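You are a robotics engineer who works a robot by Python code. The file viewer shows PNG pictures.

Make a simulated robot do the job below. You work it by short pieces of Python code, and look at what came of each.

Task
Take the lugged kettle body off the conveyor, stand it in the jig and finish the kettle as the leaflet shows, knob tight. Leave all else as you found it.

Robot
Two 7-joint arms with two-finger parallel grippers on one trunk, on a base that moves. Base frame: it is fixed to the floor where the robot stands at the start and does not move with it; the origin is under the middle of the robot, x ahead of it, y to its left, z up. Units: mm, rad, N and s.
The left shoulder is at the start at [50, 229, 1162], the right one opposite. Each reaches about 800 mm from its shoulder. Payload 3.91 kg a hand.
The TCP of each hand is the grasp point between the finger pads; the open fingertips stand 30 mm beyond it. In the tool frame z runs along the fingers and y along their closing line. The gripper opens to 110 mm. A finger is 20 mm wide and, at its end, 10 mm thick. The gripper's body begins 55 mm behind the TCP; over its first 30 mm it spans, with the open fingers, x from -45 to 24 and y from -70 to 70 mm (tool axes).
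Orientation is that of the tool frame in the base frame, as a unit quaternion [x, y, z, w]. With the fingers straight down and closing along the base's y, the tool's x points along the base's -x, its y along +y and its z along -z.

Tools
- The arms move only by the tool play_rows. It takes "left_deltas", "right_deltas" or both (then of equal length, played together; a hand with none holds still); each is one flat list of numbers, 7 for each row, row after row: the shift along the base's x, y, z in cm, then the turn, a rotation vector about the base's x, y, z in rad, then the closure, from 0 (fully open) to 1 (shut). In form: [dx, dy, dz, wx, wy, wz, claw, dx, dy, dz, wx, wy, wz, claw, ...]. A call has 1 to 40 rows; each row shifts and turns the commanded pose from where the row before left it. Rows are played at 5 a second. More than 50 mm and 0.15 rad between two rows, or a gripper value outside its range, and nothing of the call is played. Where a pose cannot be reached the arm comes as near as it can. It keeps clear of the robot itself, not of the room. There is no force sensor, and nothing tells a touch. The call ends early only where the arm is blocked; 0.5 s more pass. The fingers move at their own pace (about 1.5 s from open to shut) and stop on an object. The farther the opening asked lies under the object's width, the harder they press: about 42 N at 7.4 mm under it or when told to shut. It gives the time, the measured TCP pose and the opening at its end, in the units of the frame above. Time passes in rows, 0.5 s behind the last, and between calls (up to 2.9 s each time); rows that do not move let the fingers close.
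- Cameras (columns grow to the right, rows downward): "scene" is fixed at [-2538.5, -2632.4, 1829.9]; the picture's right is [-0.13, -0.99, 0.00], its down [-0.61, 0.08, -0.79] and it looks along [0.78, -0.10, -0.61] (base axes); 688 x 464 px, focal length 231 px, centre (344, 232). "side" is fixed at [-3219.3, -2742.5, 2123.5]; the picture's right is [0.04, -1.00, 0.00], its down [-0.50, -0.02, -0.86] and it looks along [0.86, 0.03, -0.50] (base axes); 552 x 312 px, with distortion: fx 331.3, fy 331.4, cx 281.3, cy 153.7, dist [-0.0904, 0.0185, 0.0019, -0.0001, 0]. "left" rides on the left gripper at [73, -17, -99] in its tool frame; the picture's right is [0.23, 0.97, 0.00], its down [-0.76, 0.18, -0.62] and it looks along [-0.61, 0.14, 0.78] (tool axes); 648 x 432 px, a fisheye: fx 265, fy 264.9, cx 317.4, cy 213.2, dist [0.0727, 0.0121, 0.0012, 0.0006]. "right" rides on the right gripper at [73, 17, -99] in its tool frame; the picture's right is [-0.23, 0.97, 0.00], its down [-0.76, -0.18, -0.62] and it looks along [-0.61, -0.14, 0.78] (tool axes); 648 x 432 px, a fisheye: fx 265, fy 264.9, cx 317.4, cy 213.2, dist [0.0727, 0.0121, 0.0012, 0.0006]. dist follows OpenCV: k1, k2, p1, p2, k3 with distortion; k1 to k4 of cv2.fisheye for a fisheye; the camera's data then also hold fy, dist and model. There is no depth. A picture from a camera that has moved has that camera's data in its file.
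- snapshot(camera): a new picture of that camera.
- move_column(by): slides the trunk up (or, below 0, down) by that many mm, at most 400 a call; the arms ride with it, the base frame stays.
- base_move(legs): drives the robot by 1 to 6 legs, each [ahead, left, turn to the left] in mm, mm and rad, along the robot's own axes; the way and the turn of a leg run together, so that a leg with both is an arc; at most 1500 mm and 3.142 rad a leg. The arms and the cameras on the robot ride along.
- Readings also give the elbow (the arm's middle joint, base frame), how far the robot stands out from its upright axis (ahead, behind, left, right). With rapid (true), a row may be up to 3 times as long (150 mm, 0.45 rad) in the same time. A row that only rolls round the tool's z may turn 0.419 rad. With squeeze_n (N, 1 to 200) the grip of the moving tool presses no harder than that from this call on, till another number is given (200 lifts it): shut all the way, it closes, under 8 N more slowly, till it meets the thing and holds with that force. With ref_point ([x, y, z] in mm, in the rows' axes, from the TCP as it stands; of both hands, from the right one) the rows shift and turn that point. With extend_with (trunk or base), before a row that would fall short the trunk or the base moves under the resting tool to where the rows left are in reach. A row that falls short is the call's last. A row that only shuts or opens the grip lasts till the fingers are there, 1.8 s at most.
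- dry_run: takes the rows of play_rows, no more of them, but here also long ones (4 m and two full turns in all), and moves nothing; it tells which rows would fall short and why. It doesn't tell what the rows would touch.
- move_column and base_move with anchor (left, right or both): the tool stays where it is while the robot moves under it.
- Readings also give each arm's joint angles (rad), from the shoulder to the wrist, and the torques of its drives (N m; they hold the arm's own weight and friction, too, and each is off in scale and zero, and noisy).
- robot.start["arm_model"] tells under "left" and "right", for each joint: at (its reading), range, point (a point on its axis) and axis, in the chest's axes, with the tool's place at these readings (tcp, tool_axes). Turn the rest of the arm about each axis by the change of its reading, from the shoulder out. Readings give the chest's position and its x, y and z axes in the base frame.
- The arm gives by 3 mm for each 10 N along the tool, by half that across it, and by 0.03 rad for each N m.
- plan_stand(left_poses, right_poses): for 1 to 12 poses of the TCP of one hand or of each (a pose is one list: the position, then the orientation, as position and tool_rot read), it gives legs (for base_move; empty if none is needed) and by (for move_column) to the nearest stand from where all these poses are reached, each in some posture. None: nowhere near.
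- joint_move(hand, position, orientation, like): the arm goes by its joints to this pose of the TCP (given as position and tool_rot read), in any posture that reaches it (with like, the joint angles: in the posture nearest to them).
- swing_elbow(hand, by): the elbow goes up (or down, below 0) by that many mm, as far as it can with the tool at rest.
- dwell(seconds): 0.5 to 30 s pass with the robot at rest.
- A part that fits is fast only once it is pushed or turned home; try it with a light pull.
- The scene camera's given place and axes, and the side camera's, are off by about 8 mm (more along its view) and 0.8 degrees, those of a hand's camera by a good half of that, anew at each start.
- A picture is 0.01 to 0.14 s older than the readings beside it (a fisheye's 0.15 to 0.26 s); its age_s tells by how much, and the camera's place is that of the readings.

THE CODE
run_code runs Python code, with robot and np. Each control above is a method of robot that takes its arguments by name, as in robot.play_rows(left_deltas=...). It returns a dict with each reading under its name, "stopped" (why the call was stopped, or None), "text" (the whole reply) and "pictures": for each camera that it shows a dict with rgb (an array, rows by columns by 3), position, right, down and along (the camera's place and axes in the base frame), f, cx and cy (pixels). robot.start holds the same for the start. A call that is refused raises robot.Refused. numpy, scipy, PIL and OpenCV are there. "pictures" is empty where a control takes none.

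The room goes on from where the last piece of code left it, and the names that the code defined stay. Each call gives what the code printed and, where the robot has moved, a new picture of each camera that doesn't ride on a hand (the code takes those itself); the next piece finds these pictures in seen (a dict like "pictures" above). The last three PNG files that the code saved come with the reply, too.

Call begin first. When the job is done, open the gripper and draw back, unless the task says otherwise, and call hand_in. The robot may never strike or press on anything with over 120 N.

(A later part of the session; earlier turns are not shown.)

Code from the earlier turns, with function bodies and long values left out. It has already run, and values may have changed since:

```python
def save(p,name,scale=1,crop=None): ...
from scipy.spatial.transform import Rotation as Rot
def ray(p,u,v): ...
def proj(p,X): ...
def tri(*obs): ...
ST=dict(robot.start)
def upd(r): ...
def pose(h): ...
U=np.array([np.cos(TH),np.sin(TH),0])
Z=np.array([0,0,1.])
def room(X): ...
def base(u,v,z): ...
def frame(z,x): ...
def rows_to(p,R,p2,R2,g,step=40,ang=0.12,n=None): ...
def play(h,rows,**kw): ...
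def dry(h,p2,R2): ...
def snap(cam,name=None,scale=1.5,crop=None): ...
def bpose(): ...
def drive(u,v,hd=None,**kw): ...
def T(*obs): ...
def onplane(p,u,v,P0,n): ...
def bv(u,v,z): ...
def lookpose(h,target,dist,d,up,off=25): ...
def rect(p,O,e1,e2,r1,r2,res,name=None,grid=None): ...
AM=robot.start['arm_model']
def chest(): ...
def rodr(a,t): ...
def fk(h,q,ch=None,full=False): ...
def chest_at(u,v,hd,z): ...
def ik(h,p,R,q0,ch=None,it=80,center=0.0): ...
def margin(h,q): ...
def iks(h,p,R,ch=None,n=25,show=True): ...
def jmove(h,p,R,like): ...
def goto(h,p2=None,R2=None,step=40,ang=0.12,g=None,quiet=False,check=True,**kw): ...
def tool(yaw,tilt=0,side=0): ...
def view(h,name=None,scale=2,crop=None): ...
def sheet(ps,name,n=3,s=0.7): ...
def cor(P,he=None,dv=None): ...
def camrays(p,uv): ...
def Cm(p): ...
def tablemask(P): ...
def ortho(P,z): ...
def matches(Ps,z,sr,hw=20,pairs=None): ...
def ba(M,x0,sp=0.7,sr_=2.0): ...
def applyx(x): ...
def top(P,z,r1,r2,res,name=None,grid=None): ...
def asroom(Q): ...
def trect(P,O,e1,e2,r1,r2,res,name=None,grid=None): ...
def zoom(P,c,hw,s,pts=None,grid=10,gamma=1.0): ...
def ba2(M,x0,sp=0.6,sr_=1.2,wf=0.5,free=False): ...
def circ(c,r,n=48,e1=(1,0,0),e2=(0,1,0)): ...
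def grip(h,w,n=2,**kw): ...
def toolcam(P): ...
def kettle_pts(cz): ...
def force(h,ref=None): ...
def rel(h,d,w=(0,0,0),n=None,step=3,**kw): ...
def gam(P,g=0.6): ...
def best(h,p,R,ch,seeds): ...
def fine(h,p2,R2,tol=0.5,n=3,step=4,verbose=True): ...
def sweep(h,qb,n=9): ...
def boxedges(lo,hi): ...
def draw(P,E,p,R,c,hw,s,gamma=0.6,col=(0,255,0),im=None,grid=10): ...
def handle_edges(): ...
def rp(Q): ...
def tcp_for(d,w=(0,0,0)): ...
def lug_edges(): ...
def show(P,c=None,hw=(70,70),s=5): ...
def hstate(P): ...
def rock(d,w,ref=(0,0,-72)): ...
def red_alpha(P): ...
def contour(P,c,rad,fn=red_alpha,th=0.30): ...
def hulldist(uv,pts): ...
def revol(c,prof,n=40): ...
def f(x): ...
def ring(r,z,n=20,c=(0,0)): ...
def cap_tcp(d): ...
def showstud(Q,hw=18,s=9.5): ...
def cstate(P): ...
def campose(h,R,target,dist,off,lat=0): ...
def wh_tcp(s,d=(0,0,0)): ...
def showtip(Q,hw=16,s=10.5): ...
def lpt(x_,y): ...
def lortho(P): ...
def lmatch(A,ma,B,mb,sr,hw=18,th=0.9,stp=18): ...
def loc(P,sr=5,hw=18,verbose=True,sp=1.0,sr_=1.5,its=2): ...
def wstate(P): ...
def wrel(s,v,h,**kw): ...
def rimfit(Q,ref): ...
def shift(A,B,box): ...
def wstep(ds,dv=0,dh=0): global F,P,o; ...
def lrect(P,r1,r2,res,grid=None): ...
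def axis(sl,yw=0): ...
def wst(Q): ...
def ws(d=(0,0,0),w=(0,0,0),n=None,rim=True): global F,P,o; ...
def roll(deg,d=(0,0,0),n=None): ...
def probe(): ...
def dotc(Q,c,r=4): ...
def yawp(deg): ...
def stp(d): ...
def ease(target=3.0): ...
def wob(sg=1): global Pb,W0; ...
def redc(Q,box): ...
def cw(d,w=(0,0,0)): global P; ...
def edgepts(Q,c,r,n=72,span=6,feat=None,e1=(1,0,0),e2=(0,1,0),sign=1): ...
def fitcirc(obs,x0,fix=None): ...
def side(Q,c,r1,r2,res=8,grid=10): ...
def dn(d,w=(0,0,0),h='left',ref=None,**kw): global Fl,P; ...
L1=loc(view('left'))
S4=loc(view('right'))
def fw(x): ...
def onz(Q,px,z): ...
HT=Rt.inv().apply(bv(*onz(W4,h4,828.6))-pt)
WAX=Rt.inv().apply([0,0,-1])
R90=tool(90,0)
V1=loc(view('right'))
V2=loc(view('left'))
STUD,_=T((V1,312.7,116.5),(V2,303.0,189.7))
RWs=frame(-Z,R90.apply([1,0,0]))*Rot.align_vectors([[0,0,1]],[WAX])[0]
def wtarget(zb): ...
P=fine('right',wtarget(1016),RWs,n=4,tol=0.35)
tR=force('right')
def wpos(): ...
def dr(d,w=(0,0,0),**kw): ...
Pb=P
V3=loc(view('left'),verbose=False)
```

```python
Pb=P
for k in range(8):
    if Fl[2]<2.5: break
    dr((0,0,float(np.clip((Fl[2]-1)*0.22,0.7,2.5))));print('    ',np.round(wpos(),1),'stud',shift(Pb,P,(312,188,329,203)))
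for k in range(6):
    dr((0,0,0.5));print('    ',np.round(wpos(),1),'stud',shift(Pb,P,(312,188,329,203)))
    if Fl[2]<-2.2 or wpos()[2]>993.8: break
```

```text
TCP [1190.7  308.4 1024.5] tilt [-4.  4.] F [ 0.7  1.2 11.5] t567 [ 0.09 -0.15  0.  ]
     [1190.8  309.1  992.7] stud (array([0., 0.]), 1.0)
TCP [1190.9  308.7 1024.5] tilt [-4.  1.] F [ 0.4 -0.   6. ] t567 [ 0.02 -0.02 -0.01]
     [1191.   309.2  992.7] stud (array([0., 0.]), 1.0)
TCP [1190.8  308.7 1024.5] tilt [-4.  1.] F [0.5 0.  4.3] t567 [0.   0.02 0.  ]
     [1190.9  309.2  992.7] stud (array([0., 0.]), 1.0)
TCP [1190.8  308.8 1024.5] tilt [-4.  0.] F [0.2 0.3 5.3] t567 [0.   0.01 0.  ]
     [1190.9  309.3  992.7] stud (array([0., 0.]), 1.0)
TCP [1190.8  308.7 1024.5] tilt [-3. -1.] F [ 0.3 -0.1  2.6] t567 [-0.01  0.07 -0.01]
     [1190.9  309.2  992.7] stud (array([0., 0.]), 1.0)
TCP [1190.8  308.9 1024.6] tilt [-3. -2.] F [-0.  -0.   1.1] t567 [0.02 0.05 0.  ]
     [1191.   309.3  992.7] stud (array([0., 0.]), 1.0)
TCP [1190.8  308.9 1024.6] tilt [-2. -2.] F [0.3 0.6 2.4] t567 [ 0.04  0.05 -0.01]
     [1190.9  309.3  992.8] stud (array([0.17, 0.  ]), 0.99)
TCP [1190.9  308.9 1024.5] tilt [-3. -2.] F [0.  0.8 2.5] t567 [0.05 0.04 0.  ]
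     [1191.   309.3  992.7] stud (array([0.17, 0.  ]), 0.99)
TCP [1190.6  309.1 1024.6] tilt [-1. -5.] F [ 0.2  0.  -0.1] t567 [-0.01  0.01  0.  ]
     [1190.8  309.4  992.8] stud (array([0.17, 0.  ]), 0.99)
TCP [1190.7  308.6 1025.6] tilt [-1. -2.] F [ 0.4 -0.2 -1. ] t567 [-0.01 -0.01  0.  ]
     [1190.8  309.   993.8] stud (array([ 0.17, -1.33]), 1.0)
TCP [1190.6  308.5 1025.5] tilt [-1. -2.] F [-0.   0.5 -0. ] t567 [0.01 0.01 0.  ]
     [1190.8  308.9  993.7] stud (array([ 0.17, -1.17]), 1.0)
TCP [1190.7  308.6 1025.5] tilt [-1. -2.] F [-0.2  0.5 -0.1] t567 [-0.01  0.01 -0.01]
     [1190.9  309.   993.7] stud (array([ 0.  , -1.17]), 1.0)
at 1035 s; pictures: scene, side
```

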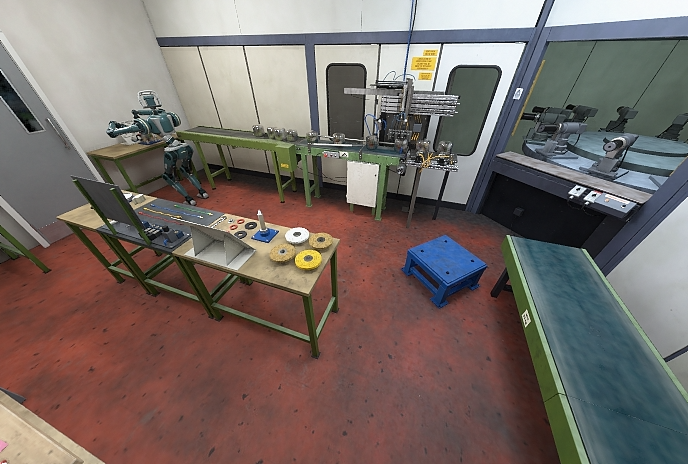

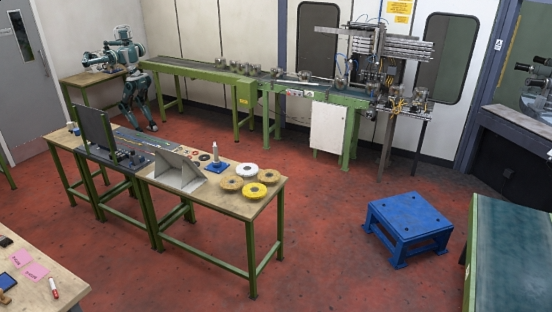

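```python
for k in range(6):
    e=STUD[:2]-wpos()[:2]
    dr((*np.clip(e*0.5,-0.4,0.4),4.5))
print(np.round(wpos(),1))
for k in range(30):
    e=STUD[:2]-wpos()[:2];z_=wpos()[2]
    dr((*(np.clip(e*0.6,-0.5,0.5) if Fl[2]<3 else (0,0)),-1.4 if z_>1009 else (-3 if z_>996.5 else -1.6)))
    if wpos()[2]>995 and Fl[2]>4: print('early');break
    if Fl[2]>21: break
print(np.round(wpos(),1))
```

```text
TCP [1190.   308.7 1031. ] tilt [-2. -4.] F [ 0.5 -0.1 -0.8] t567 [-0.01  0.01  0.  ]
TCP [1190.9  308.5 1035.2] tilt [-1. -3.] F [ 0.2 -0.5 -0.9] t567 [-0.04  0.01  0.  ]
TCP [1190.5  309.1 1039.1] tilt [-1. -4.] F [ 0.1 -1.5 -0.7] t567 [-0.09 -0.07  0.01]
TCP [1190.9  309.1 1043.9] tilt [-1. -3.] F [ 0.4 -0.7 -0.6] t567 [0.01 0.   0.01]
TCP [1189.3  309.  1049.1] tilt [-1. -3.] F [-0.7  1.2 -0.4] t567 [ 0.    0.   -0.01]
TCP [1190.8  309.  1052.8] tilt [-2. -4.] F [ 0.4 -0.3 -0.9] t567 [-0.01  0.   -0.01]
[1190.9  309.4 1021. ]
TCP [1190.9  307.8 1051.3] tilt [-2. -3.] F [-0.6  0.5  0.6] t567 [0.   0.01 0.  ]
TCP [1190.9  307.9 1050.2] tilt [-1. -4.] F [-0.7  0.7  0.8] t567 [0.   0.01 0.  ]
TCP [1190.1  308.9 1048.7] tilt [-2. -4.] F [-0.9 -0.  -0.9] t567 [ 0.    0.   -0.01]
TCP [1190.2  308.9 1047.3] tilt [-1. -4.] F [-0.5  0.6  1.1] t567 [0.   0.02 0.  ]
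TCP [1190.   308.5 1046.1] tilt [-1. -2.] F [-0.6  0.9  0.9] t567 [0.   0.01 0.  ]
TCP [1190.7  309.  1044.8] tilt [-1. -4.] F [1.1 0.  1. ] t567 [0.01 0.01 0.  ]
TCP [1190.8  308.7 1043.7] tilt [-2. -3.] F [-0.6  0.8  0.8] t567 [0.   0.01 0.  ]
TCP [1190.6  309.  1041.7] tilt [-1. -4.] F [-0.6  0.7  0.7] t567 [-0.01  0.02 -0.01]
TCP [1190.7  309.  1040.5] tilt [-1. -4.] F [-0.6  0.9  0.8] t567 [ 0.    0.02 -0.01]
TCP [1190.3  308.9 1037.3] tilt [-2. -3.] F [-0.3  0.2 -0.4] t567 [0.   0.01 0.  ]
TCP [1189.6  308.5 1034.5] tilt [-1. -3.] F [-0.2  0.6  0.8] t567 [-0.01 -0.03  0.  ]
TCP [1189.8  308.5 1031.1] tilt [-1. -3.] F [-0.5  0.8  0.8] t567 [0.   0.01 0.  ]
TCP [1190.7  308.9 1027.9] tilt [-1. -3.] F [-0.6  1.1  0.5] t567 [0. 0. 0.]
TCP [1190.2  308.9 1025.6] tilt [-1. -4.] F [-0.6  1.   0.5] t567 [ 0.    0.01 -0.01]
TCP [1190.3  308.9 1024.6] tilt [-1. -4.] F [-0.5  1.   0.7] t567 [0.01 0.01 0.  ]
TCP [1190.4  308.9 1024.5] tilt [-2. -2.] F [-0.2  0.9  2.6] t567 [ 0.09  0.04 -0.02]
TCP [1190.4  308.9 1024.5] tilt [-3. -1.] F [-0.3  1.5  4.6] t567 [ 0.1   0.03 -0.02]
TCP [1190.3  308.8 1024.5] tilt [-3.  0.] F [0.5 0.8 8.5] t567 [ 0.1  -0.04  0.01]
TCP [1190.3  308.8 1024.5] tilt [-3.  1.] F [ 1.   1.  12.1] t567 [ 0.14 -0.11  0.02]
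TCP [1190.3  308.4 1024.4] tilt [-4.  5.] F [ 0.7  2.8 12.5] t567 [0.46 0.19 0.02]
TCP [1190.2  308.4 1024.4] tilt [-3.  7.] F [ 0.5  3.6 17.3] t567 [0.55 0.13 0.01]
TCP [1190.2  308.6 1024.5] tilt [-3.  6.] F [ 0.8  3.1 18.2] t567 [0.56 0.1  0.03]
TCP [1190.1  308.5 1024.5] tilt [-3.  8.] F [ 1.   3.5 22.4] t567 [0.63 0.01 0.02]
[1190.2  309.2  992.6]
at 1070 s; pictures: scene, side
```

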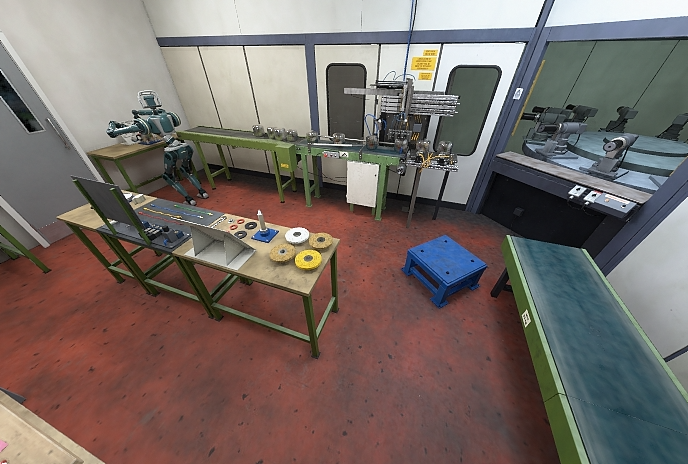

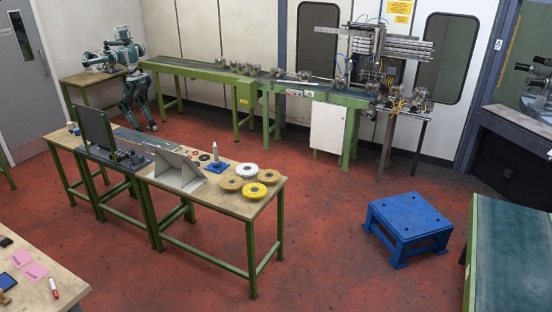

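```python
for k in range(8):
    if Fl[2]<4: break
    dr((0,0,float(np.clip((Fl[2]-1)*0.3,0.8,3))))
grip('right',56,3)
rel('right',(0,0,30),step=5)
V4=loc(view('right'))
goto('right',bv(1190,280,1070),R90,step=10)
V5=loc(view('right'))
goto('right',bv(1330,290,1090),tool(60,0),step=25)
V6=loc(view('left'))
sheet([zoom(V4,proj(V4,bv(1190,309,1001))[0],(40,40),8,gamma=0.8),zoom(V5,proj(V5,bv(1190,309,1001))[0],(40,40),8,gamma=0.8),rect(V6,(STUD[0],STUD[1],0),(0,-1,0),(0,0,1),(-32,32),(970,1034),10,None,5)],'w1',3,1)
```

```text
TCP [1190.1  308.6 1024.5] tilt [-3.  7.] F [ 0.4  3.8 15.3] t567 [0.54 0.12 0.01]
TCP [1190.3  308.4 1024.4] tilt [-3.  3.] F [1.3 0.1 9.9] t567 [ 0.15 -0.13  0.  ]
TCP [1190.2  308.5 1024.5] tilt [-3.  2.] F [0.9 0.6 6.5] t567 [ 0.11 -0.05 -0.01]
TCP [1190.2  308.7 1024.5] tilt [-3. -1.] F [0.5 0.3 3. ] t567 [0.04 0.04 0.  ]
right width 56.1
loc n 160 0 res 0.13 dv [-0.774 -0.276  1.445  0.406  0.001  0.029] sd [0.312 0.302 0.13 ] TCP [1190.327  308.571 1052.557]
right room [1189.914  280.447 1069.4  ] err [-0.086  0.447 -0.6  ] rot err 0.006 w 56.1 q [ 1.8   0.36 -1.5   1.41 -1.38  1.75  1.07]
loc n 147 0 res 0.15 dv [ 0.22   0.028  0.388  0.673 -0.053  1.78 ] sd [0.34  0.326 0.143] TCP [1190.703  279.447 1070.268]
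right room [1330.07   289.593 1090.4  ] err [ 0.07  -0.407  0.4  ] rot err 0.005 w 56.1 q [ 1.84  0.68 -1.51  1.47 -1.38  1.82  1.35]
loc n 0 99 res 0.14 dv [ 0.823  0.635 -0.059 -0.719  0.656  0.034] sd [0.351 0.311 0.34 ] TCP [1028.079  304.413 1027.945]
at 1081 s; pictures: scene, side, w1.png
```

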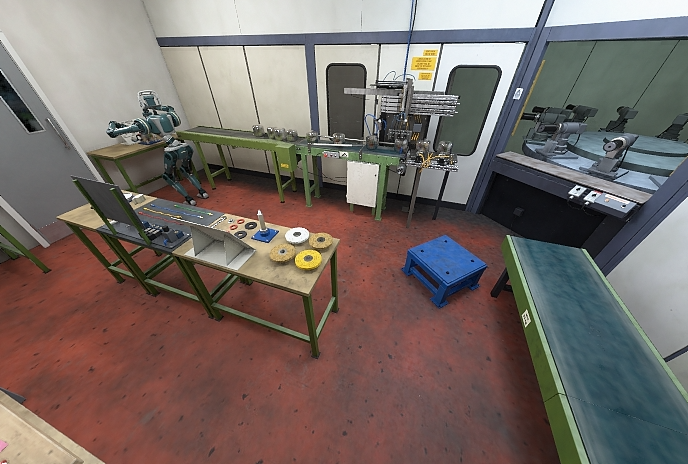

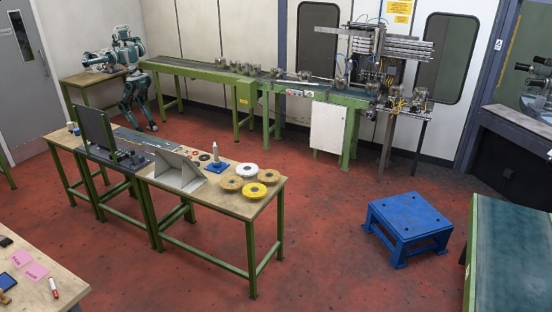

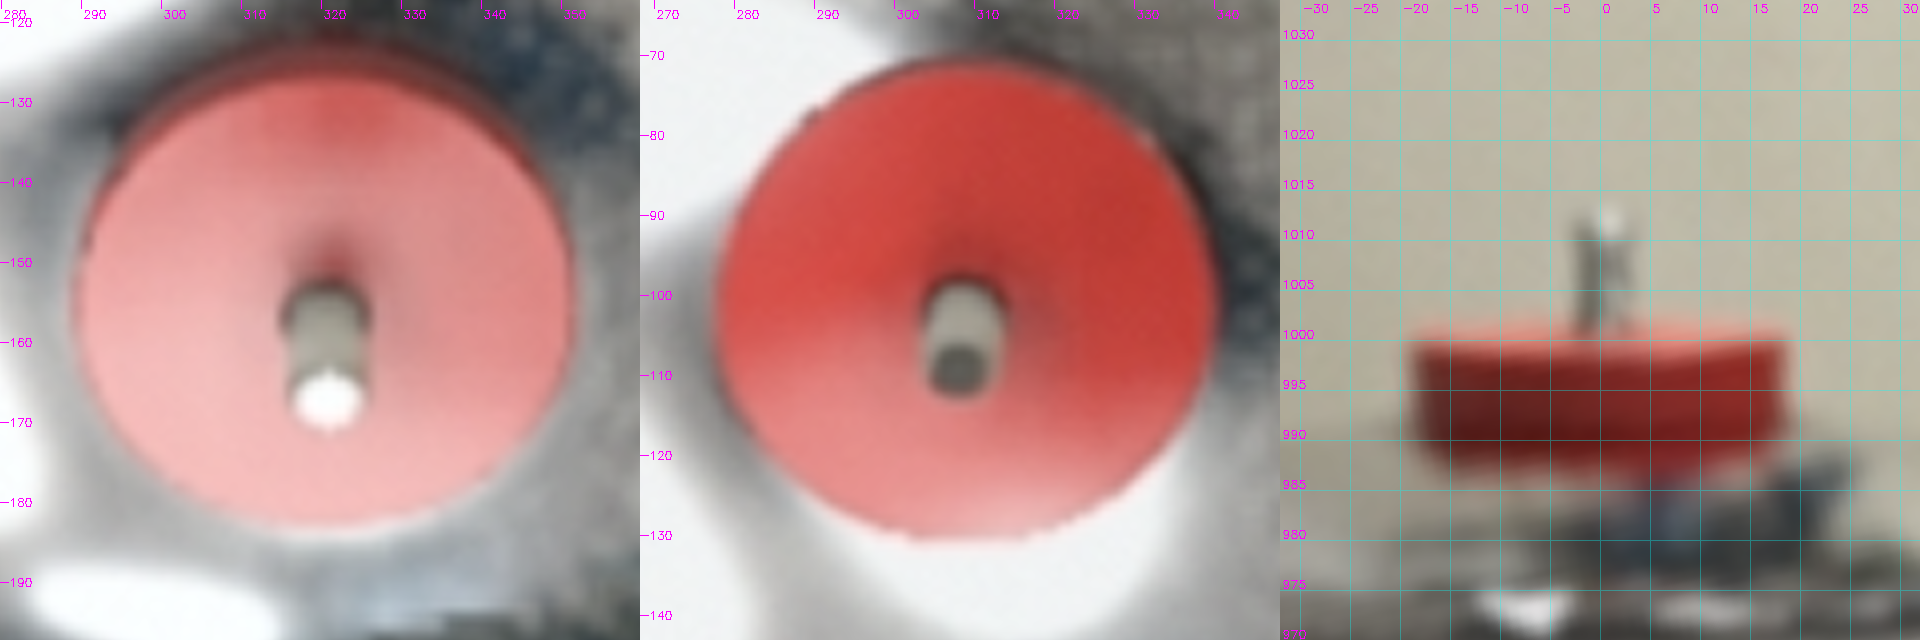

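```python
STUD,e_=T((V4,321,167.4),(V5,308,109.3),(V6,*proj(V6,bv(STUD[0],STUD[1]-0.4,1013))[0]));print(STUD,e_)
goto('right',bv(1470,380,1040),tool(10,0),step=25)
goto('right',bv(1490,440,950),tool(0,0),step=20)
N1=loc(view('right'))
goto('right',bv(1500,440,905),tool(-25,0),step=15)
N2=loc(view('right'))
goto('right',bv(1520,430,885),tool(-25,-35),step=15,ang=0.1)
N3=loc(view('right'))
sheet([zoom(Q,proj(Q,bv(1490,448,838))[0],(45,45),7,gamma=0.6) for Q in (N1,N2,N3)],'n1',3,1)
```

```text
[1190.305  308.622 1013.031] [0.2, 0.2, 0.0]
right room [1471.273  380.127 1041.8  ] err [1.273 0.127 1.8  ] rot err 0.010 w 56.1 q [ 1.76  0.64 -1.59  0.88 -1.51  1.74  1.63]
Traceback (most recent call last):
  File "code172", line 4, in <module>
    goto('right',bv(1490,440,950),tool(0,0),step=20)
    ~~~~^^^^^^^^^^^^^^^^^^^^^^^^^^^^^^^^^^^^^^^^^^^^
  File "code16", line 10, in goto
    if 'every row is in reach' not in t: raise RuntimeError(t)
                                         ^^^^^^^^^^^^^^^^^^^^^
RuntimeError: right hand would fall short: row 1 (row 1: the arm is stretched; short by 16.0 mm and 0.017 rad; no clear posture reaches the last pose from here; it does with the base 100.0 mm ahead and 0.0 to the left; it does with the tool turned by [0.471, -0.227, 0.0] rad about the base axes; with extend_with the robot looks for a place from which the rows are in reach)
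at 1083 s; pictures: scene, side
```

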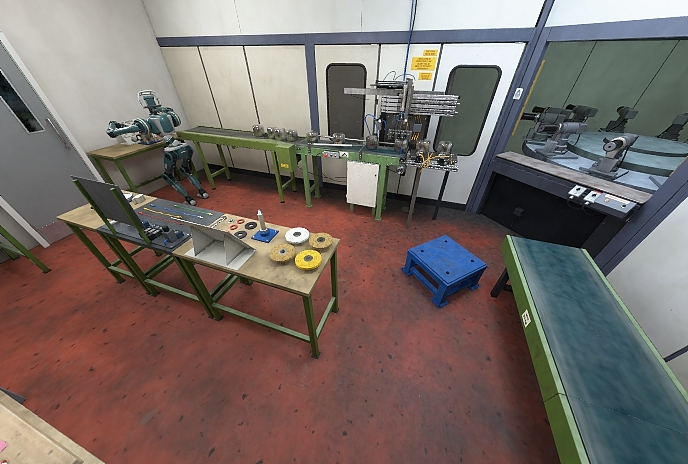

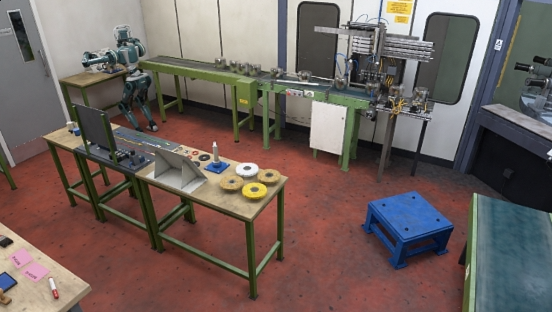

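```python
goto('right',bv(1490,350,1030),tool(0,0),step=25)
drive(1120,-140,None,anchor='left')
print(room(pose('left')[0]),room(pose('right')[0]))
goto('right',bv(1490,440,950),tool(0,0),step=20)
N1=loc(view('right'))
goto('right',bv(1500,440,905),tool(-25,0),step=15)
N2=loc(view('right'))
goto('right',bv(1520,430,885),tool(-25,-35),step=15,ang=0.1)
N3=loc(view('right'))
sheet([zoom(Q,proj(Q,bv(1490,448,838))[0],(45,45),7,gamma=0.6) for Q in (N1,N2,N3)],'n1',3,1)
```

```text
right room [1489.152  348.918 1028.4  ] err [-0.848 -1.082 -1.6  ] rot err 0.011 w 56.1 q [ 1.78  0.8  -1.65  1.12 -1.48  1.69  1.88]
base [1121.651 -139.131    1.568] stands [621.0, 295.0, 538.0, 498.0]
[1027.052  303.024 1029.2  ] [1489.894  422.348 1029.3  ]
right room [1489.619  440.283  950.1  ] err [-0.381  0.283  0.1  ] rot err 0.006 w 56.1 q [ 1.64  0.75 -1.67  1.02 -1.5   1.56  1.83]
loc n 255 2 res 0.19 dv [ 0.351 -0.269  0.445 -0.711  0.184  0.092] sd [0.132 0.14  0.083] TCP [1488.636  439.834  950.591]
right room [1499.951  440.593  903.1  ] err [-0.049  0.593 -1.9  ] rot err 0.003 w 56.1 q [ 1.55  0.76 -1.68  1.   -1.52  1.46  2.25]
loc n 208 0 res 0.21 dv [-1.18  -0.638  0.222 -0.153  1.091 -0.447] sd [0.095 0.098 0.072] TCP [1499.697  439.466  903.484]
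right room [1520.7    430.434  885.6  ] err [0.7   0.434 0.6  ] rot err 0.007 w 56.1 q [ 1.3   0.99 -1.41  1.   -1.08  1.21  1.86]
loc n 147 1 res 0.22 dv [-0.826  0.071  0.982  0.365  0.616  1.671] sd [0.092 0.086 0.059] TCP [1519.047  430.158  886.19 ]
at 1092 s; pictures: scene, side, n1.png
```

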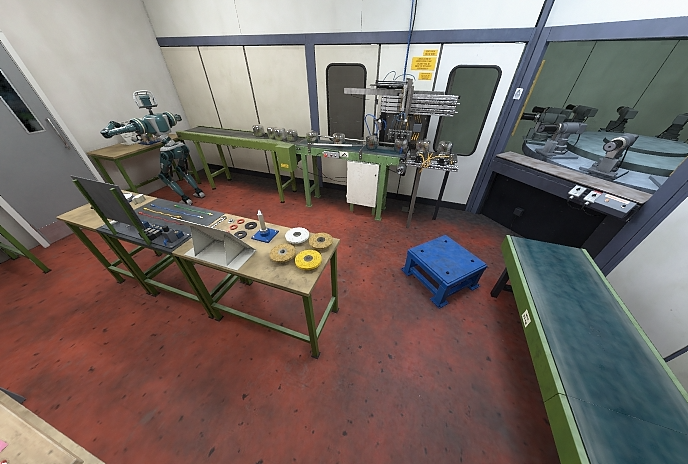

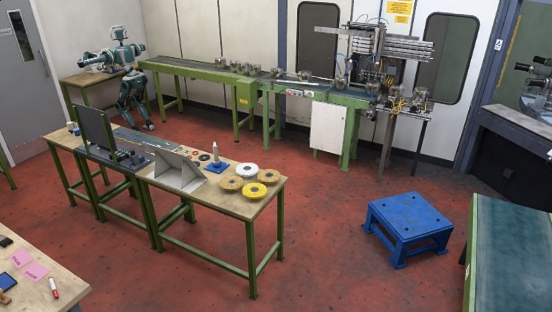

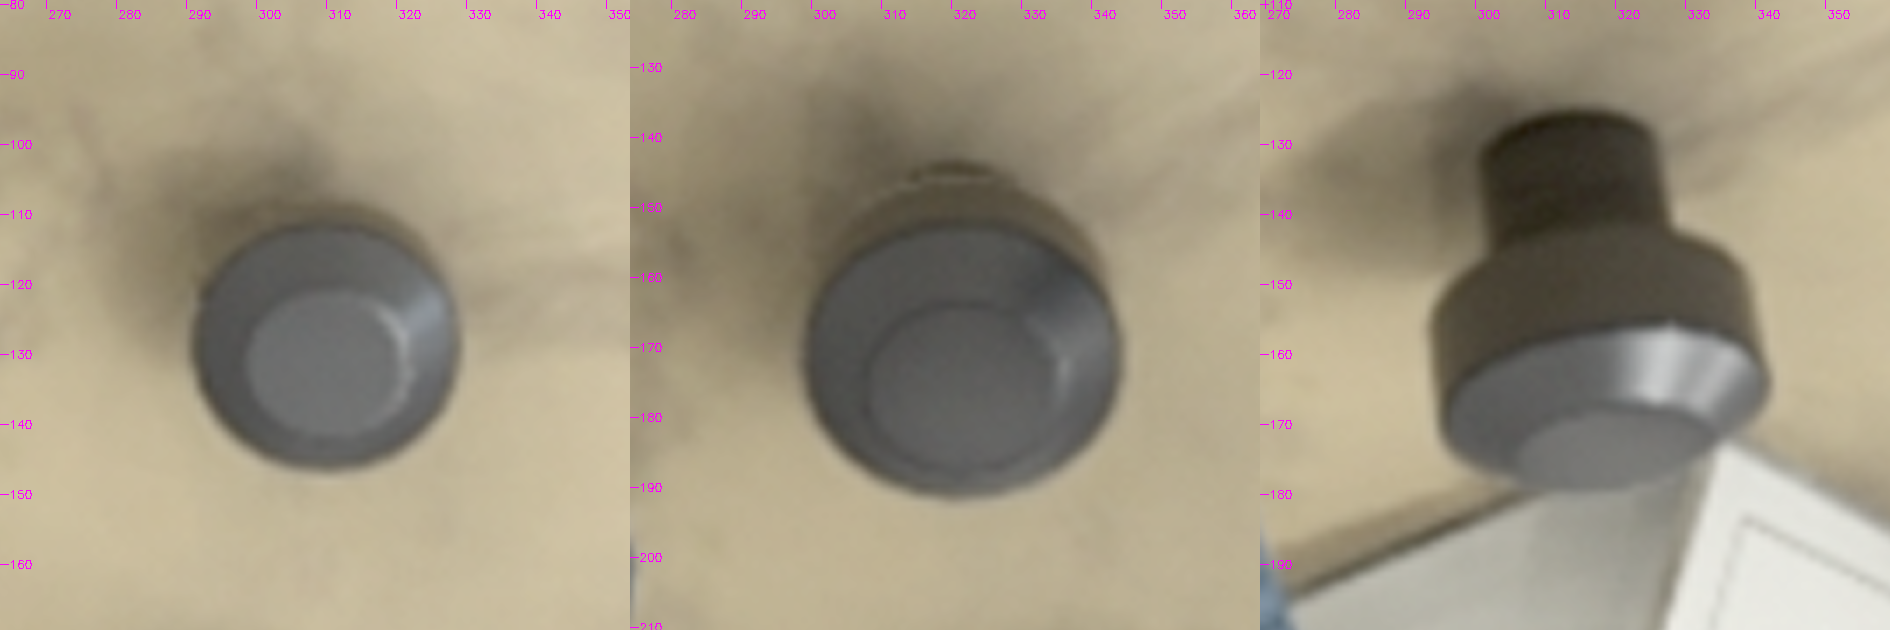

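```python
tp,e_=T((N1,310.2,131.3),(N2,322.4,175.3),(N3,320.5,174.0));print(tp,e_)
d=room(N3['position'])[:2]-tp[:2];d/=np.linalg.norm(d)
def kE(pr): 
    E=[]
    for z_,r_ in pr:
        for t_ in np.arange(0,6.28,np.pi/12): E.append((np.array([r_*np.cos(t_),r_*np.sin(t_),z_]),np.array([r_*np.cos(t_+np.pi/12),r_*np.sin(t_+np.pi/12),z_])))
    return E
# fit the head's upper edge (the dark ring) and the outline
x=np.r_[tp[:2],tp[2]-4.5,14.]
def lum(Q): return Q['rgb'].astype(np.float32)[...,0]
obs=[]
for Q in (N1,N2):
    E=edgepts(Q,x[:3],x[3],span=3,feat=lum(Q));c0=proj(Q,bv(*x[:3]))[0];obs.append((Q,E[E[:,1]>c0[1]-2]))
x,e=fitcirc(obs,x);print(x,e)
KP=[(0,9),(16,9),(16,14),(x[2]-820.5,x[3]),(tp[2]-820.5,8.2)]
sheet([draw(Q,kE(KP),bv(tp[0],tp[1],820.5),Rot.identity(),proj(Q,bv(*tp[:2],838))[0],(40,40),8,gamma=0.6) for Q in (N1,N2,N3)],'n1',3,1)
```

```text
[1489.187  446.255  852.15 ] [0.3, 0.2, 0.1]
[1488.96   446.824  847.485   14.862] 0.1137759319428184
at 1092 s; pictures: n1.png
```

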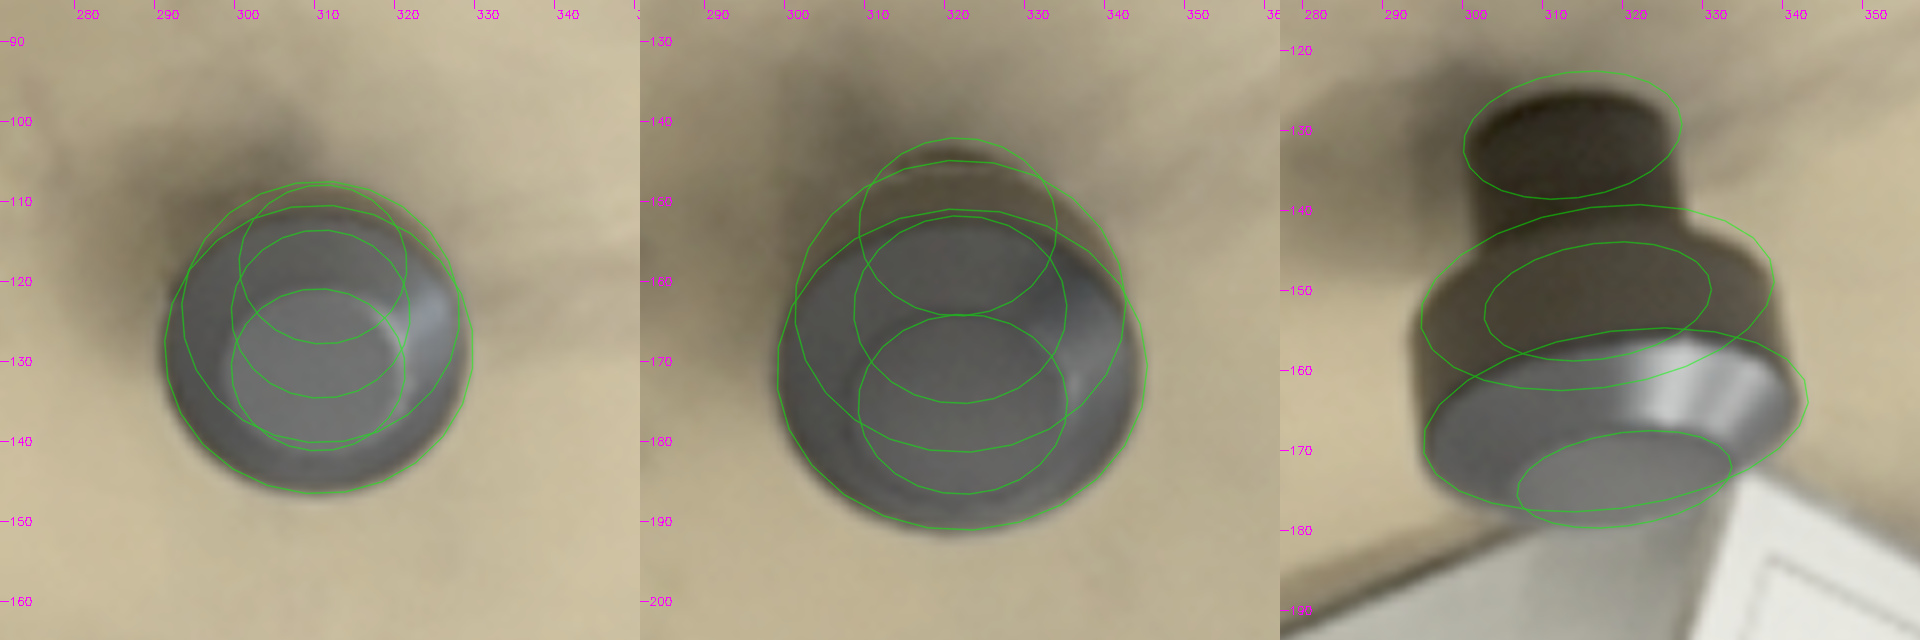

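```python
NC=np.array([1489.0,446.4]);RN=tool(-10,0)
goto('right',bv(1500,440,910),tool(-15,-10),step=12,ang=0.1)
goto('right',bv(*NC,895),RN,step=10,g=1-46/110)
P=fine('right',bv(*NC,886),RN,n=2)
P=fine('right',bv(*NC,862),RN,n=4,tol=0.35)
tR=force('right');Pa=P
grip('right',0,2,squeeze_n=6);grip('right',0,2,squeeze_n=200)
N4=loc(view('right'));print(force('right',tR))
rel('right',(0,0,8),step=2);rel('right',(0,0,30),step=6)
N5=loc(view('right'))
KP=[(0,8.2),(18,14.6),(27.3,14.6),(31.7,8.6)]
pt,Rt=N4['true'];KB=Rt.inv().apply(bv(*NC,820.5)-pt);KAX=Rt.inv().apply([0,0,-1]);print(KB,KAX)
sheet([draw(Q,kE(KP),bv(*NC,820.5),Rot.identity(),(321,185),(45,45),7,gamma=0.6) for Q in (Pa,N4)]+[zoom(N5,(321,185),(45,45),7,gamma=0.6)],'n1',3,1)
```

```text
right room [1499.776  441.398  911.1  ] err [-0.224  1.398  1.1  ] rot err 0.002 w 56.1 q [ 1.51  0.82 -1.58  0.99 -1.41  1.43  1.99]
right room [1487.678  446.016  894.2  ] err [-1.322 -0.384 -0.8  ] rot err 0.004 w 46.1 q [ 1.52  0.72 -1.65  0.97 -1.54  1.46  1.99]
  fine [1487.676  445.052  894.394] d [ 1.324  1.348 -8.394] w [ 1.174 -1.106 -4.15 ] dv [-1.6 -0.1  0.7 -0.6  0.8  1.1]
  fine [1488.975  445.698  885.387] d [0.025 0.702 0.613] w [ 0.863 -1.92   4.977] dv [-0.  -0.4  0.  -0.5  1.   0.8]
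  fine [1489.835  446.097  886.596] d [-0.835  0.303 -0.596] w [ 0.972 -1.596 -4.197] dv [-0.6  0.9  0.4  0.2  1.1  0.3]
  fine [1489.848  446.087  886.509] d [ -0.848   0.313 -24.509] w [ 1.245 -1.387 -4.14 ] dv [-0.6  0.9  0.3 -0.1  1.   0.4]
  fine [1487.747  446.981  861.802] d [ 1.253 -0.581  0.198] w [ 0.778 -1.844 -3.813] dv [-0.6  0.4  0.3 -0.2  0.9  0.1]
  fine [1489.434  445.515  862.04 ] d [-0.434  0.885 -0.04 ] w [ 0.913 -1.485  5.007] dv [-1.3 -0.9 -0.  -0.4  1.  -0.2]
  fine [1488.681  446.914  862.082] d [ 0.319 -0.514 -0.082] w [-2.22   6.399  4.959] dv [-1.7 -0.   0.1 -0.2 -0.1  1.3]
  fine [1489.287  446.051  862.151] d [-0.287  0.349 -0.151] w [ 0.016 -2.088 -4.444] dv [-0.   0.4  0.5 -0.1 -0.2 -0.1]
right width 28.7
right width 28.2
loc n 197 0 res 0.24 dv [-0.033  0.449  0.423 -0.546 -0.095 -0.111] sd [0.067 0.064 0.055] TCP [1489.255  446.041  862.075]
[-0.2  0.1 -0.1]
loc n 248 0 res 0.20 dv [ 0.113  0.23  -0.088 -0.101 -0.357  0.174] sd [0.086 0.092 0.062] TCP [1489.319  446.394  901.084]
[-0.237 -0.348 41.575] [ 0.002 -0.001  1.   ]
at 1110 s; pictures: scene, side, n1.png
```

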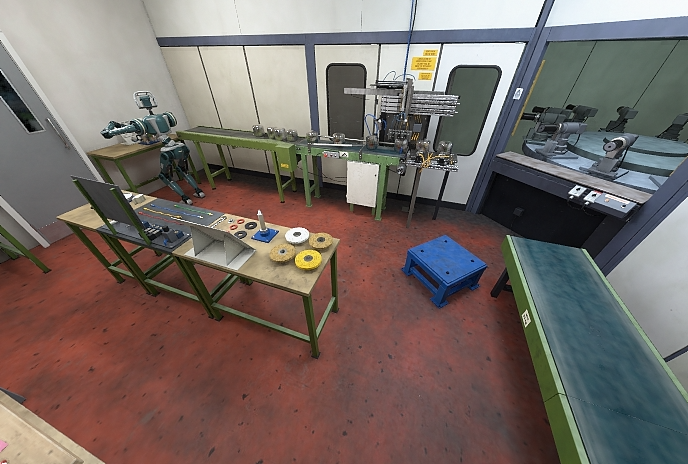

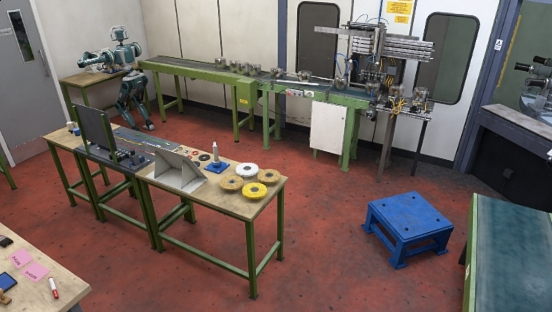

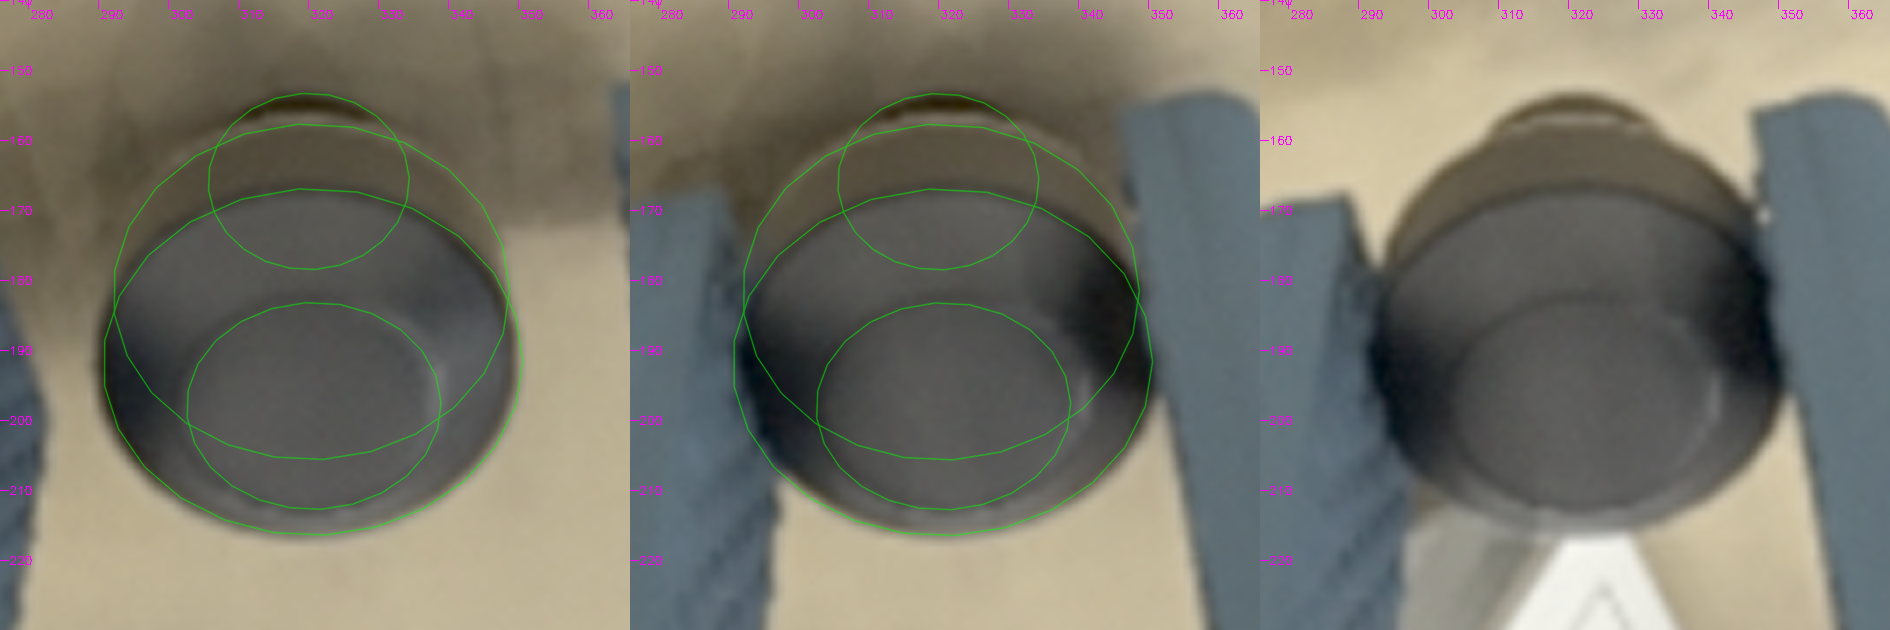

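```python
KB=np.array([-0.2,0.15,41.6])
goto('right',bv(1490,420,1000),RN,step=25)
goto('right',bv(1440,330,1095),tool(40,0),step=25)
goto('right',bv(1290,309,1095),tool(130,0),step=25,ang=0.14)
goto('right',bv(1230,309,1090),tool(200,0),step=25,ang=0.14)
goto('right',bv(1190,309,1080),tool(270,0),step=25,ang=0.14)
print(ST["right joints allow a turn about the tool's z of"],AM['right']['range'][6])
P=loc(view('right'));V=loc(view('left'));Vv=V;V=bv(0,1,0)
sheet([P,Vv],'n1',2,1.5)
```

```text
right room [1490.059  419.306  997.3  ] err [ 0.059 -0.694 -2.7  ] rot err 0.004 w 28.2 q [ 1.74  0.83 -1.68  1.15 -1.48  1.63  2.06]
right room [1440.143  330.943 1096.6  ] err [0.143 0.943 1.6  ] rot err 0.004 w 28.2 q [ 1.9   0.97 -1.55  1.57 -1.38  1.87  1.51]
right room [1291.207  308.869 1096.1  ] err [ 1.207 -0.131  1.1  ] rot err 0.009 w 28.2 q [ 1.87  0.69 -1.49  1.7  -1.29  1.81  0.36]
right room [1228.413  307.952 1088.9  ] err [-1.587 -1.048 -1.1  ] rot err 0.006 w 28.2 q [ 1.84  0.52 -1.46  1.65 -1.31  1.79 -0.76]
right room [1189.822  308.846 1080.9  ] err [-0.178 -0.154  0.9  ] rot err 0.008 w 28.2 q [ 1.8   0.42 -1.45  1.61 -1.35  1.77 -1.92]
[5.411, -1.047] [-3.00197, 3.00197]
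loc n 150 34 res 0.16 dv [ 0.977  0.288 -0.335 -1.15   0.03   0.369] sd [0.274 0.291 0.141] TCP [1190.096  309.502 1079.772]
loc n 0 100 res 0.16 dv [ 0.793  0.59  -0.055 -0.669  0.629  0.165] sd [0.353 0.311 0.341] TCP [1027.893  303.813 1027.752]
Traceback (most recent call last):
  File "code176", line 9, in <module>
    P=loc(view('right'));V=loc(view('left'));Vv=V;V=bv(0,1,0)
                                                    ~~^^^^^^^
  File "code8", line 6, in bv
    def bv(u,v,z): return base(u,v,z)
                          ~~~~^^^^^^^
  File "code3", line 14, in base
    def base(u,v,z): return u*U+v*V+z*Z
                                ~^~
TypeError: unsupported operand type(s) for *: 'int' and 'dict'
at 1121 s; pictures: scene, side
```

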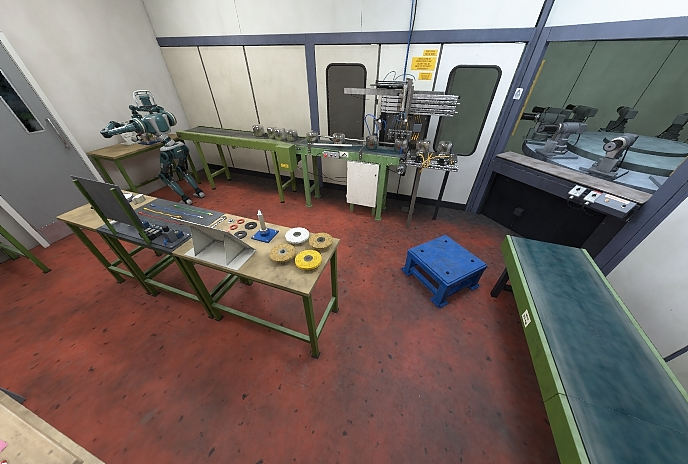

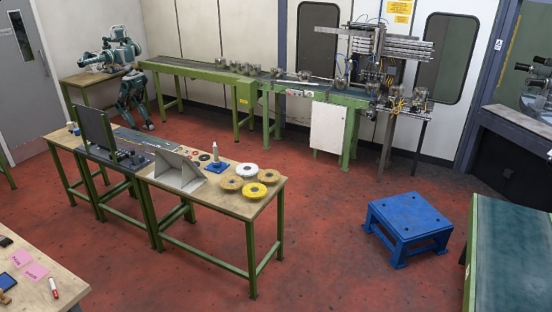

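```python
V=np.cross(Z,U);print(U,V,room(V),room(bv(1,2,3)))
P0_=P
RK=tool(270,0)
def ktarget(zb,R=None): 
    R=RK if R is None else R
    return bv(STUD[0],STUD[1],zb)-R.apply(KB)
def kpos():
    pt,Rt=P['true'];return room(pt+Rt.apply(KB))
goto('right',ktarget(1024),RK,step=6)
P=fine('right',ktarget(1016.5),RK,n=4,tol=0.35)
print(kpos())
Vv=loc(view('left'),verbose=False)
def sv(Q,z0=980): return rect(Q,(STUD[0],STUD[1],0),(0,-1,0),(0,0,1),(-32,32),(z0,z0+64),12.5,None,5)
sheet([zoom(P0_,(321,150),(40,40),10,gamma=0.8,pts=proj(P0_,circ(STUD,3,12))),sv(Vv)],'n1',2,1)
```

```text
[ 0.896 -0.443  0.   ] [ 0.443  0.896 -0.   ] [ 0.  1. -0.] [1. 2. 3.]
right room [1191.168  309.734 1063.6  ] err [ 0.712  1.312 -2.   ] rot err 0.002 w 28.2 q [ 1.78  0.43 -1.47  1.63 -1.37  1.75 -1.92]
  fine [1190.972  308.955 1065.047] d [-0.517 -0.533 -6.947] w [-2.     2.695 -0.01 ] dv [ 0.3  0.2  0.7 -1.7  0.3  1.2]
  fine [1189.968  308.152 1058.097] d [0.487 0.271 0.003] w [-2.393  2.659 -0.042] dv [ 1.4  0.7  1.2 -1.5 -0.1 -1.4]
  fine [1190.11   308.335 1058.089] d [0.346 0.088 0.011] w [ 0.643 -5.657  0.256] dv [-0.2  0.3  0.9 -1.1  1.2  0.3]
  fine [1191.372  308.76  1057.949] d [-0.917 -0.338  0.151] w [ 3.992  0.41  -5.443] dv [-0.6  0.   0.5 -1.4  1.   0.1]
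  fine [1189.952  308.162 1057.757] d [0.503 0.26  0.343] w [3.787 0.817 3.607] dv [ 0.8  0.8  0.  -1.2  0.9  0.4]
[1189.837  308.205 1016.157]
at 1127 s; pictures: scene, side, n1.png
```

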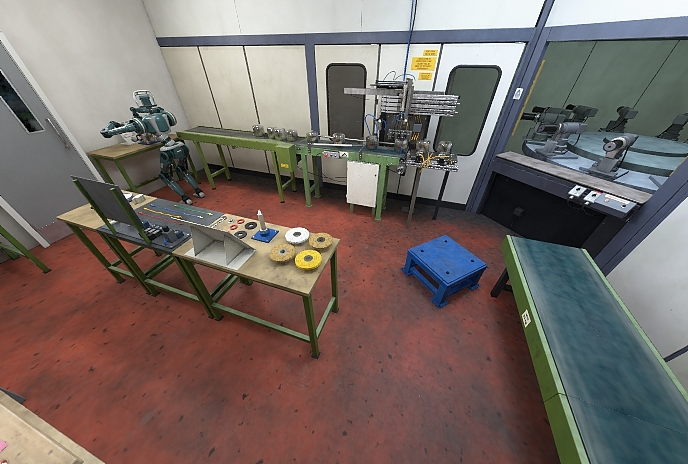

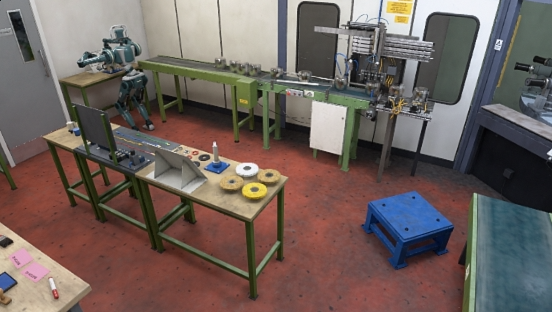

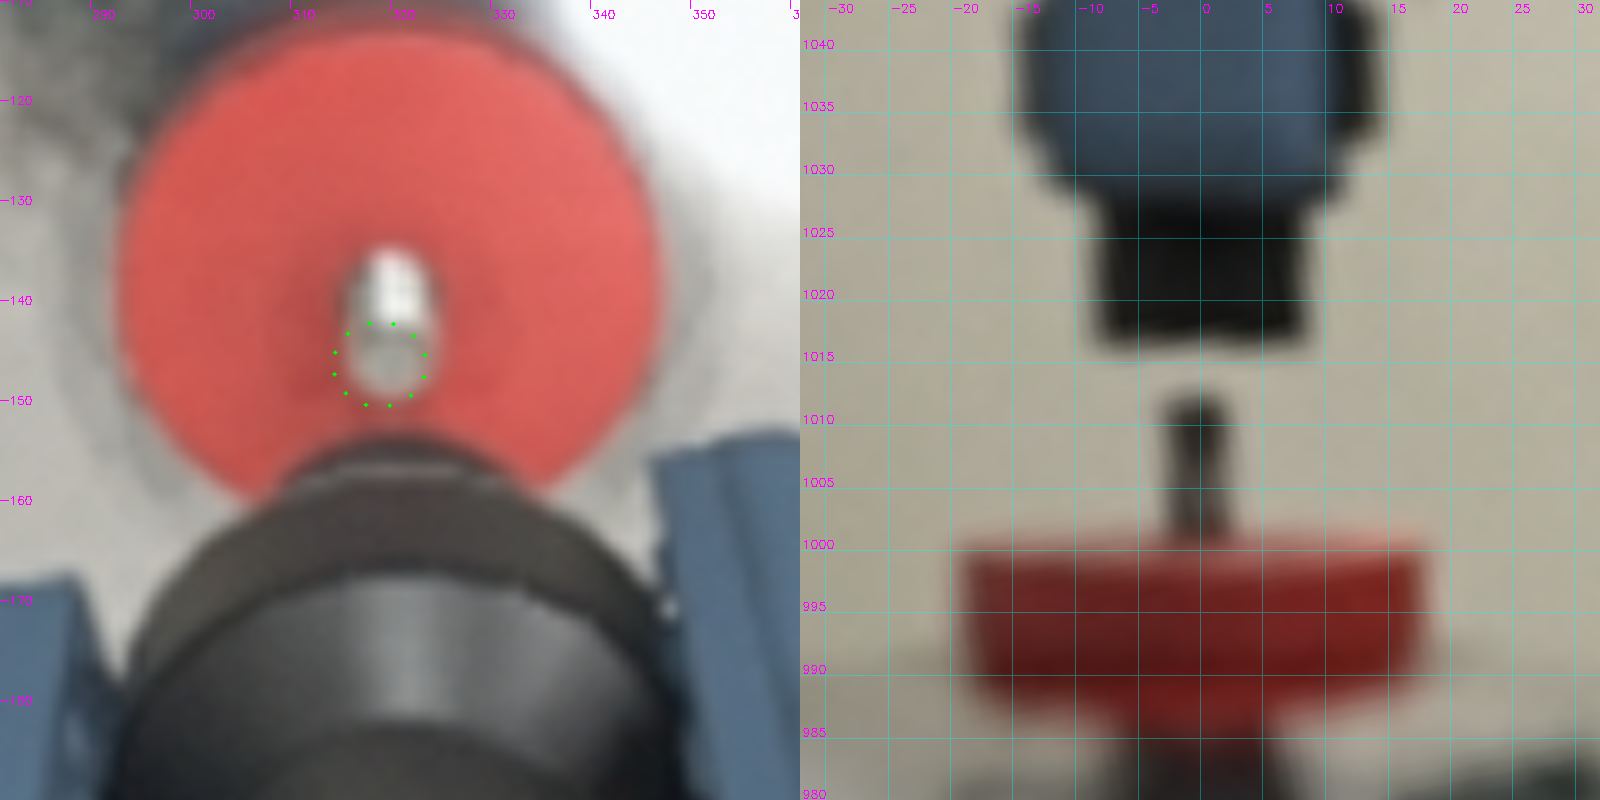

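```python
STUD[:2]=[1189.85,308.6]
tR=force('right');Pb=P
for k in range(16):
    e=STUD[:2]-kpos()[:2]
    dr((*(np.clip(e*0.6,-0.5,0.5) if Fl[2]<2.5 or k==0 else (0,0)),-1.1));print('    knob',np.round(kpos(),1),'in hand',shift(Pb,P,(303,160,340,200))[0])
    if Fl[2]>4: break
Vv=loc(view('left'),verbose=False)
sheet([zoom(P,(321,170),(40,40),10,gamma=0.8),sv(Vv)],'n1',2,1)
```

```text
TCP [1190.2  308.3 1056.7] tilt [ 0. -4.] F [-0.4  0.6  0.8] t567 [0.01 0.01 0.  ]
    knob [1190.1  308.3 1015.1] in hand [0. 0.]
TCP [1189.8  309.2 1056.6] tilt [ 1. -4.] F [ 0.9 -0.7  0.2] t567 [ 0.02  0.   -0.01]
    knob [1189.7  309.3 1015. ] in hand [0. 0.]
TCP [1190.1  308.4 1055.6] tilt [ 1. -5.] F [-0.2  0.4  0.6] t567 [ 0.    0.   -0.01]
    knob [1190.   308.4 1014. ] in hand [0. 0.]
TCP [1190.1  308.4 1054.4] tilt [ 1. -5.] F [-0.4  0.4  0.9] t567 [0.02 0.   0.  ]
    knob [1190.   308.4 1012.8] in hand [0. 0.]
TCP [1190.3  308.3 1053.4] tilt [ 0. -4.] F [-0.3  0.6  0.9] t567 [0.01 0.01 0.  ]
    knob [1190.1  308.4 1011.8] in hand [0. 0.]
TCP [1190.4  308.5 1052. ] tilt [ 0. -5.] F [-0.   0.3  1.1] t567 [ 0.01  0.01 -0.01]
    knob [1190.2  308.5 1010.4] in hand [0. 0.]
TCP [1190.1  308.2 1050.8] tilt [ 1. -4.] F [-0.4  0.7  0.8] t567 [0.   0.01 0.  ]
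    knob [1190.   308.3 1009.2] in hand [0. 0.]
TCP [1190.3  308.6 1049.8] tilt [ 0. -5.] F [-0.4  0.8  0.8] t567 [ 0.01  0.01 -0.01]
    knob [1190.1  308.6 1008.2] in hand [0. 0.]
TCP [1189.8  309.3 1048.7] tilt [ 0. -6.] F [0.2 0.1 1. ] t567 [-0.05 -0.01  0.  ]
    knob [1189.7  309.3 1007.1] in hand [0. 0.]
TCP [1189.8  309.1 1047.6] tilt [ 0. -5.] F [-0.  -0.2  0.6] t567 [ 0.   -0.01  0.  ]
    knob [1189.7  309.1 1006. ] in hand [0.17 0.17]
TCP [1189.6  308.  1046.2] tilt [ 2. -3.] F [ 0.7  1.4 -0.6] t567 [ 0.21 -0.19  0.  ]
    knob [1189.5  308.1 1004.6] in hand [0.   0.17]
TCP [1189.8  308.  1046.1] tilt [ 1. -2.] F [0.9 1.2 1.8] t567 [ 0.22 -0.15 -0.02]
    knob [1189.7  308.1 1004.5] in hand [0.17 0.17]
TCP [1189.6  308.2 1046.1] tilt [ 2. -4.] F [ 1.9 -0.8  5. ] t567 [-0.15 -0.42 -0.02]
    knob [1189.6  308.2 1004.5] in hand [0.   0.17]
at 1140 s; pictures: scene, side, n1.png
```

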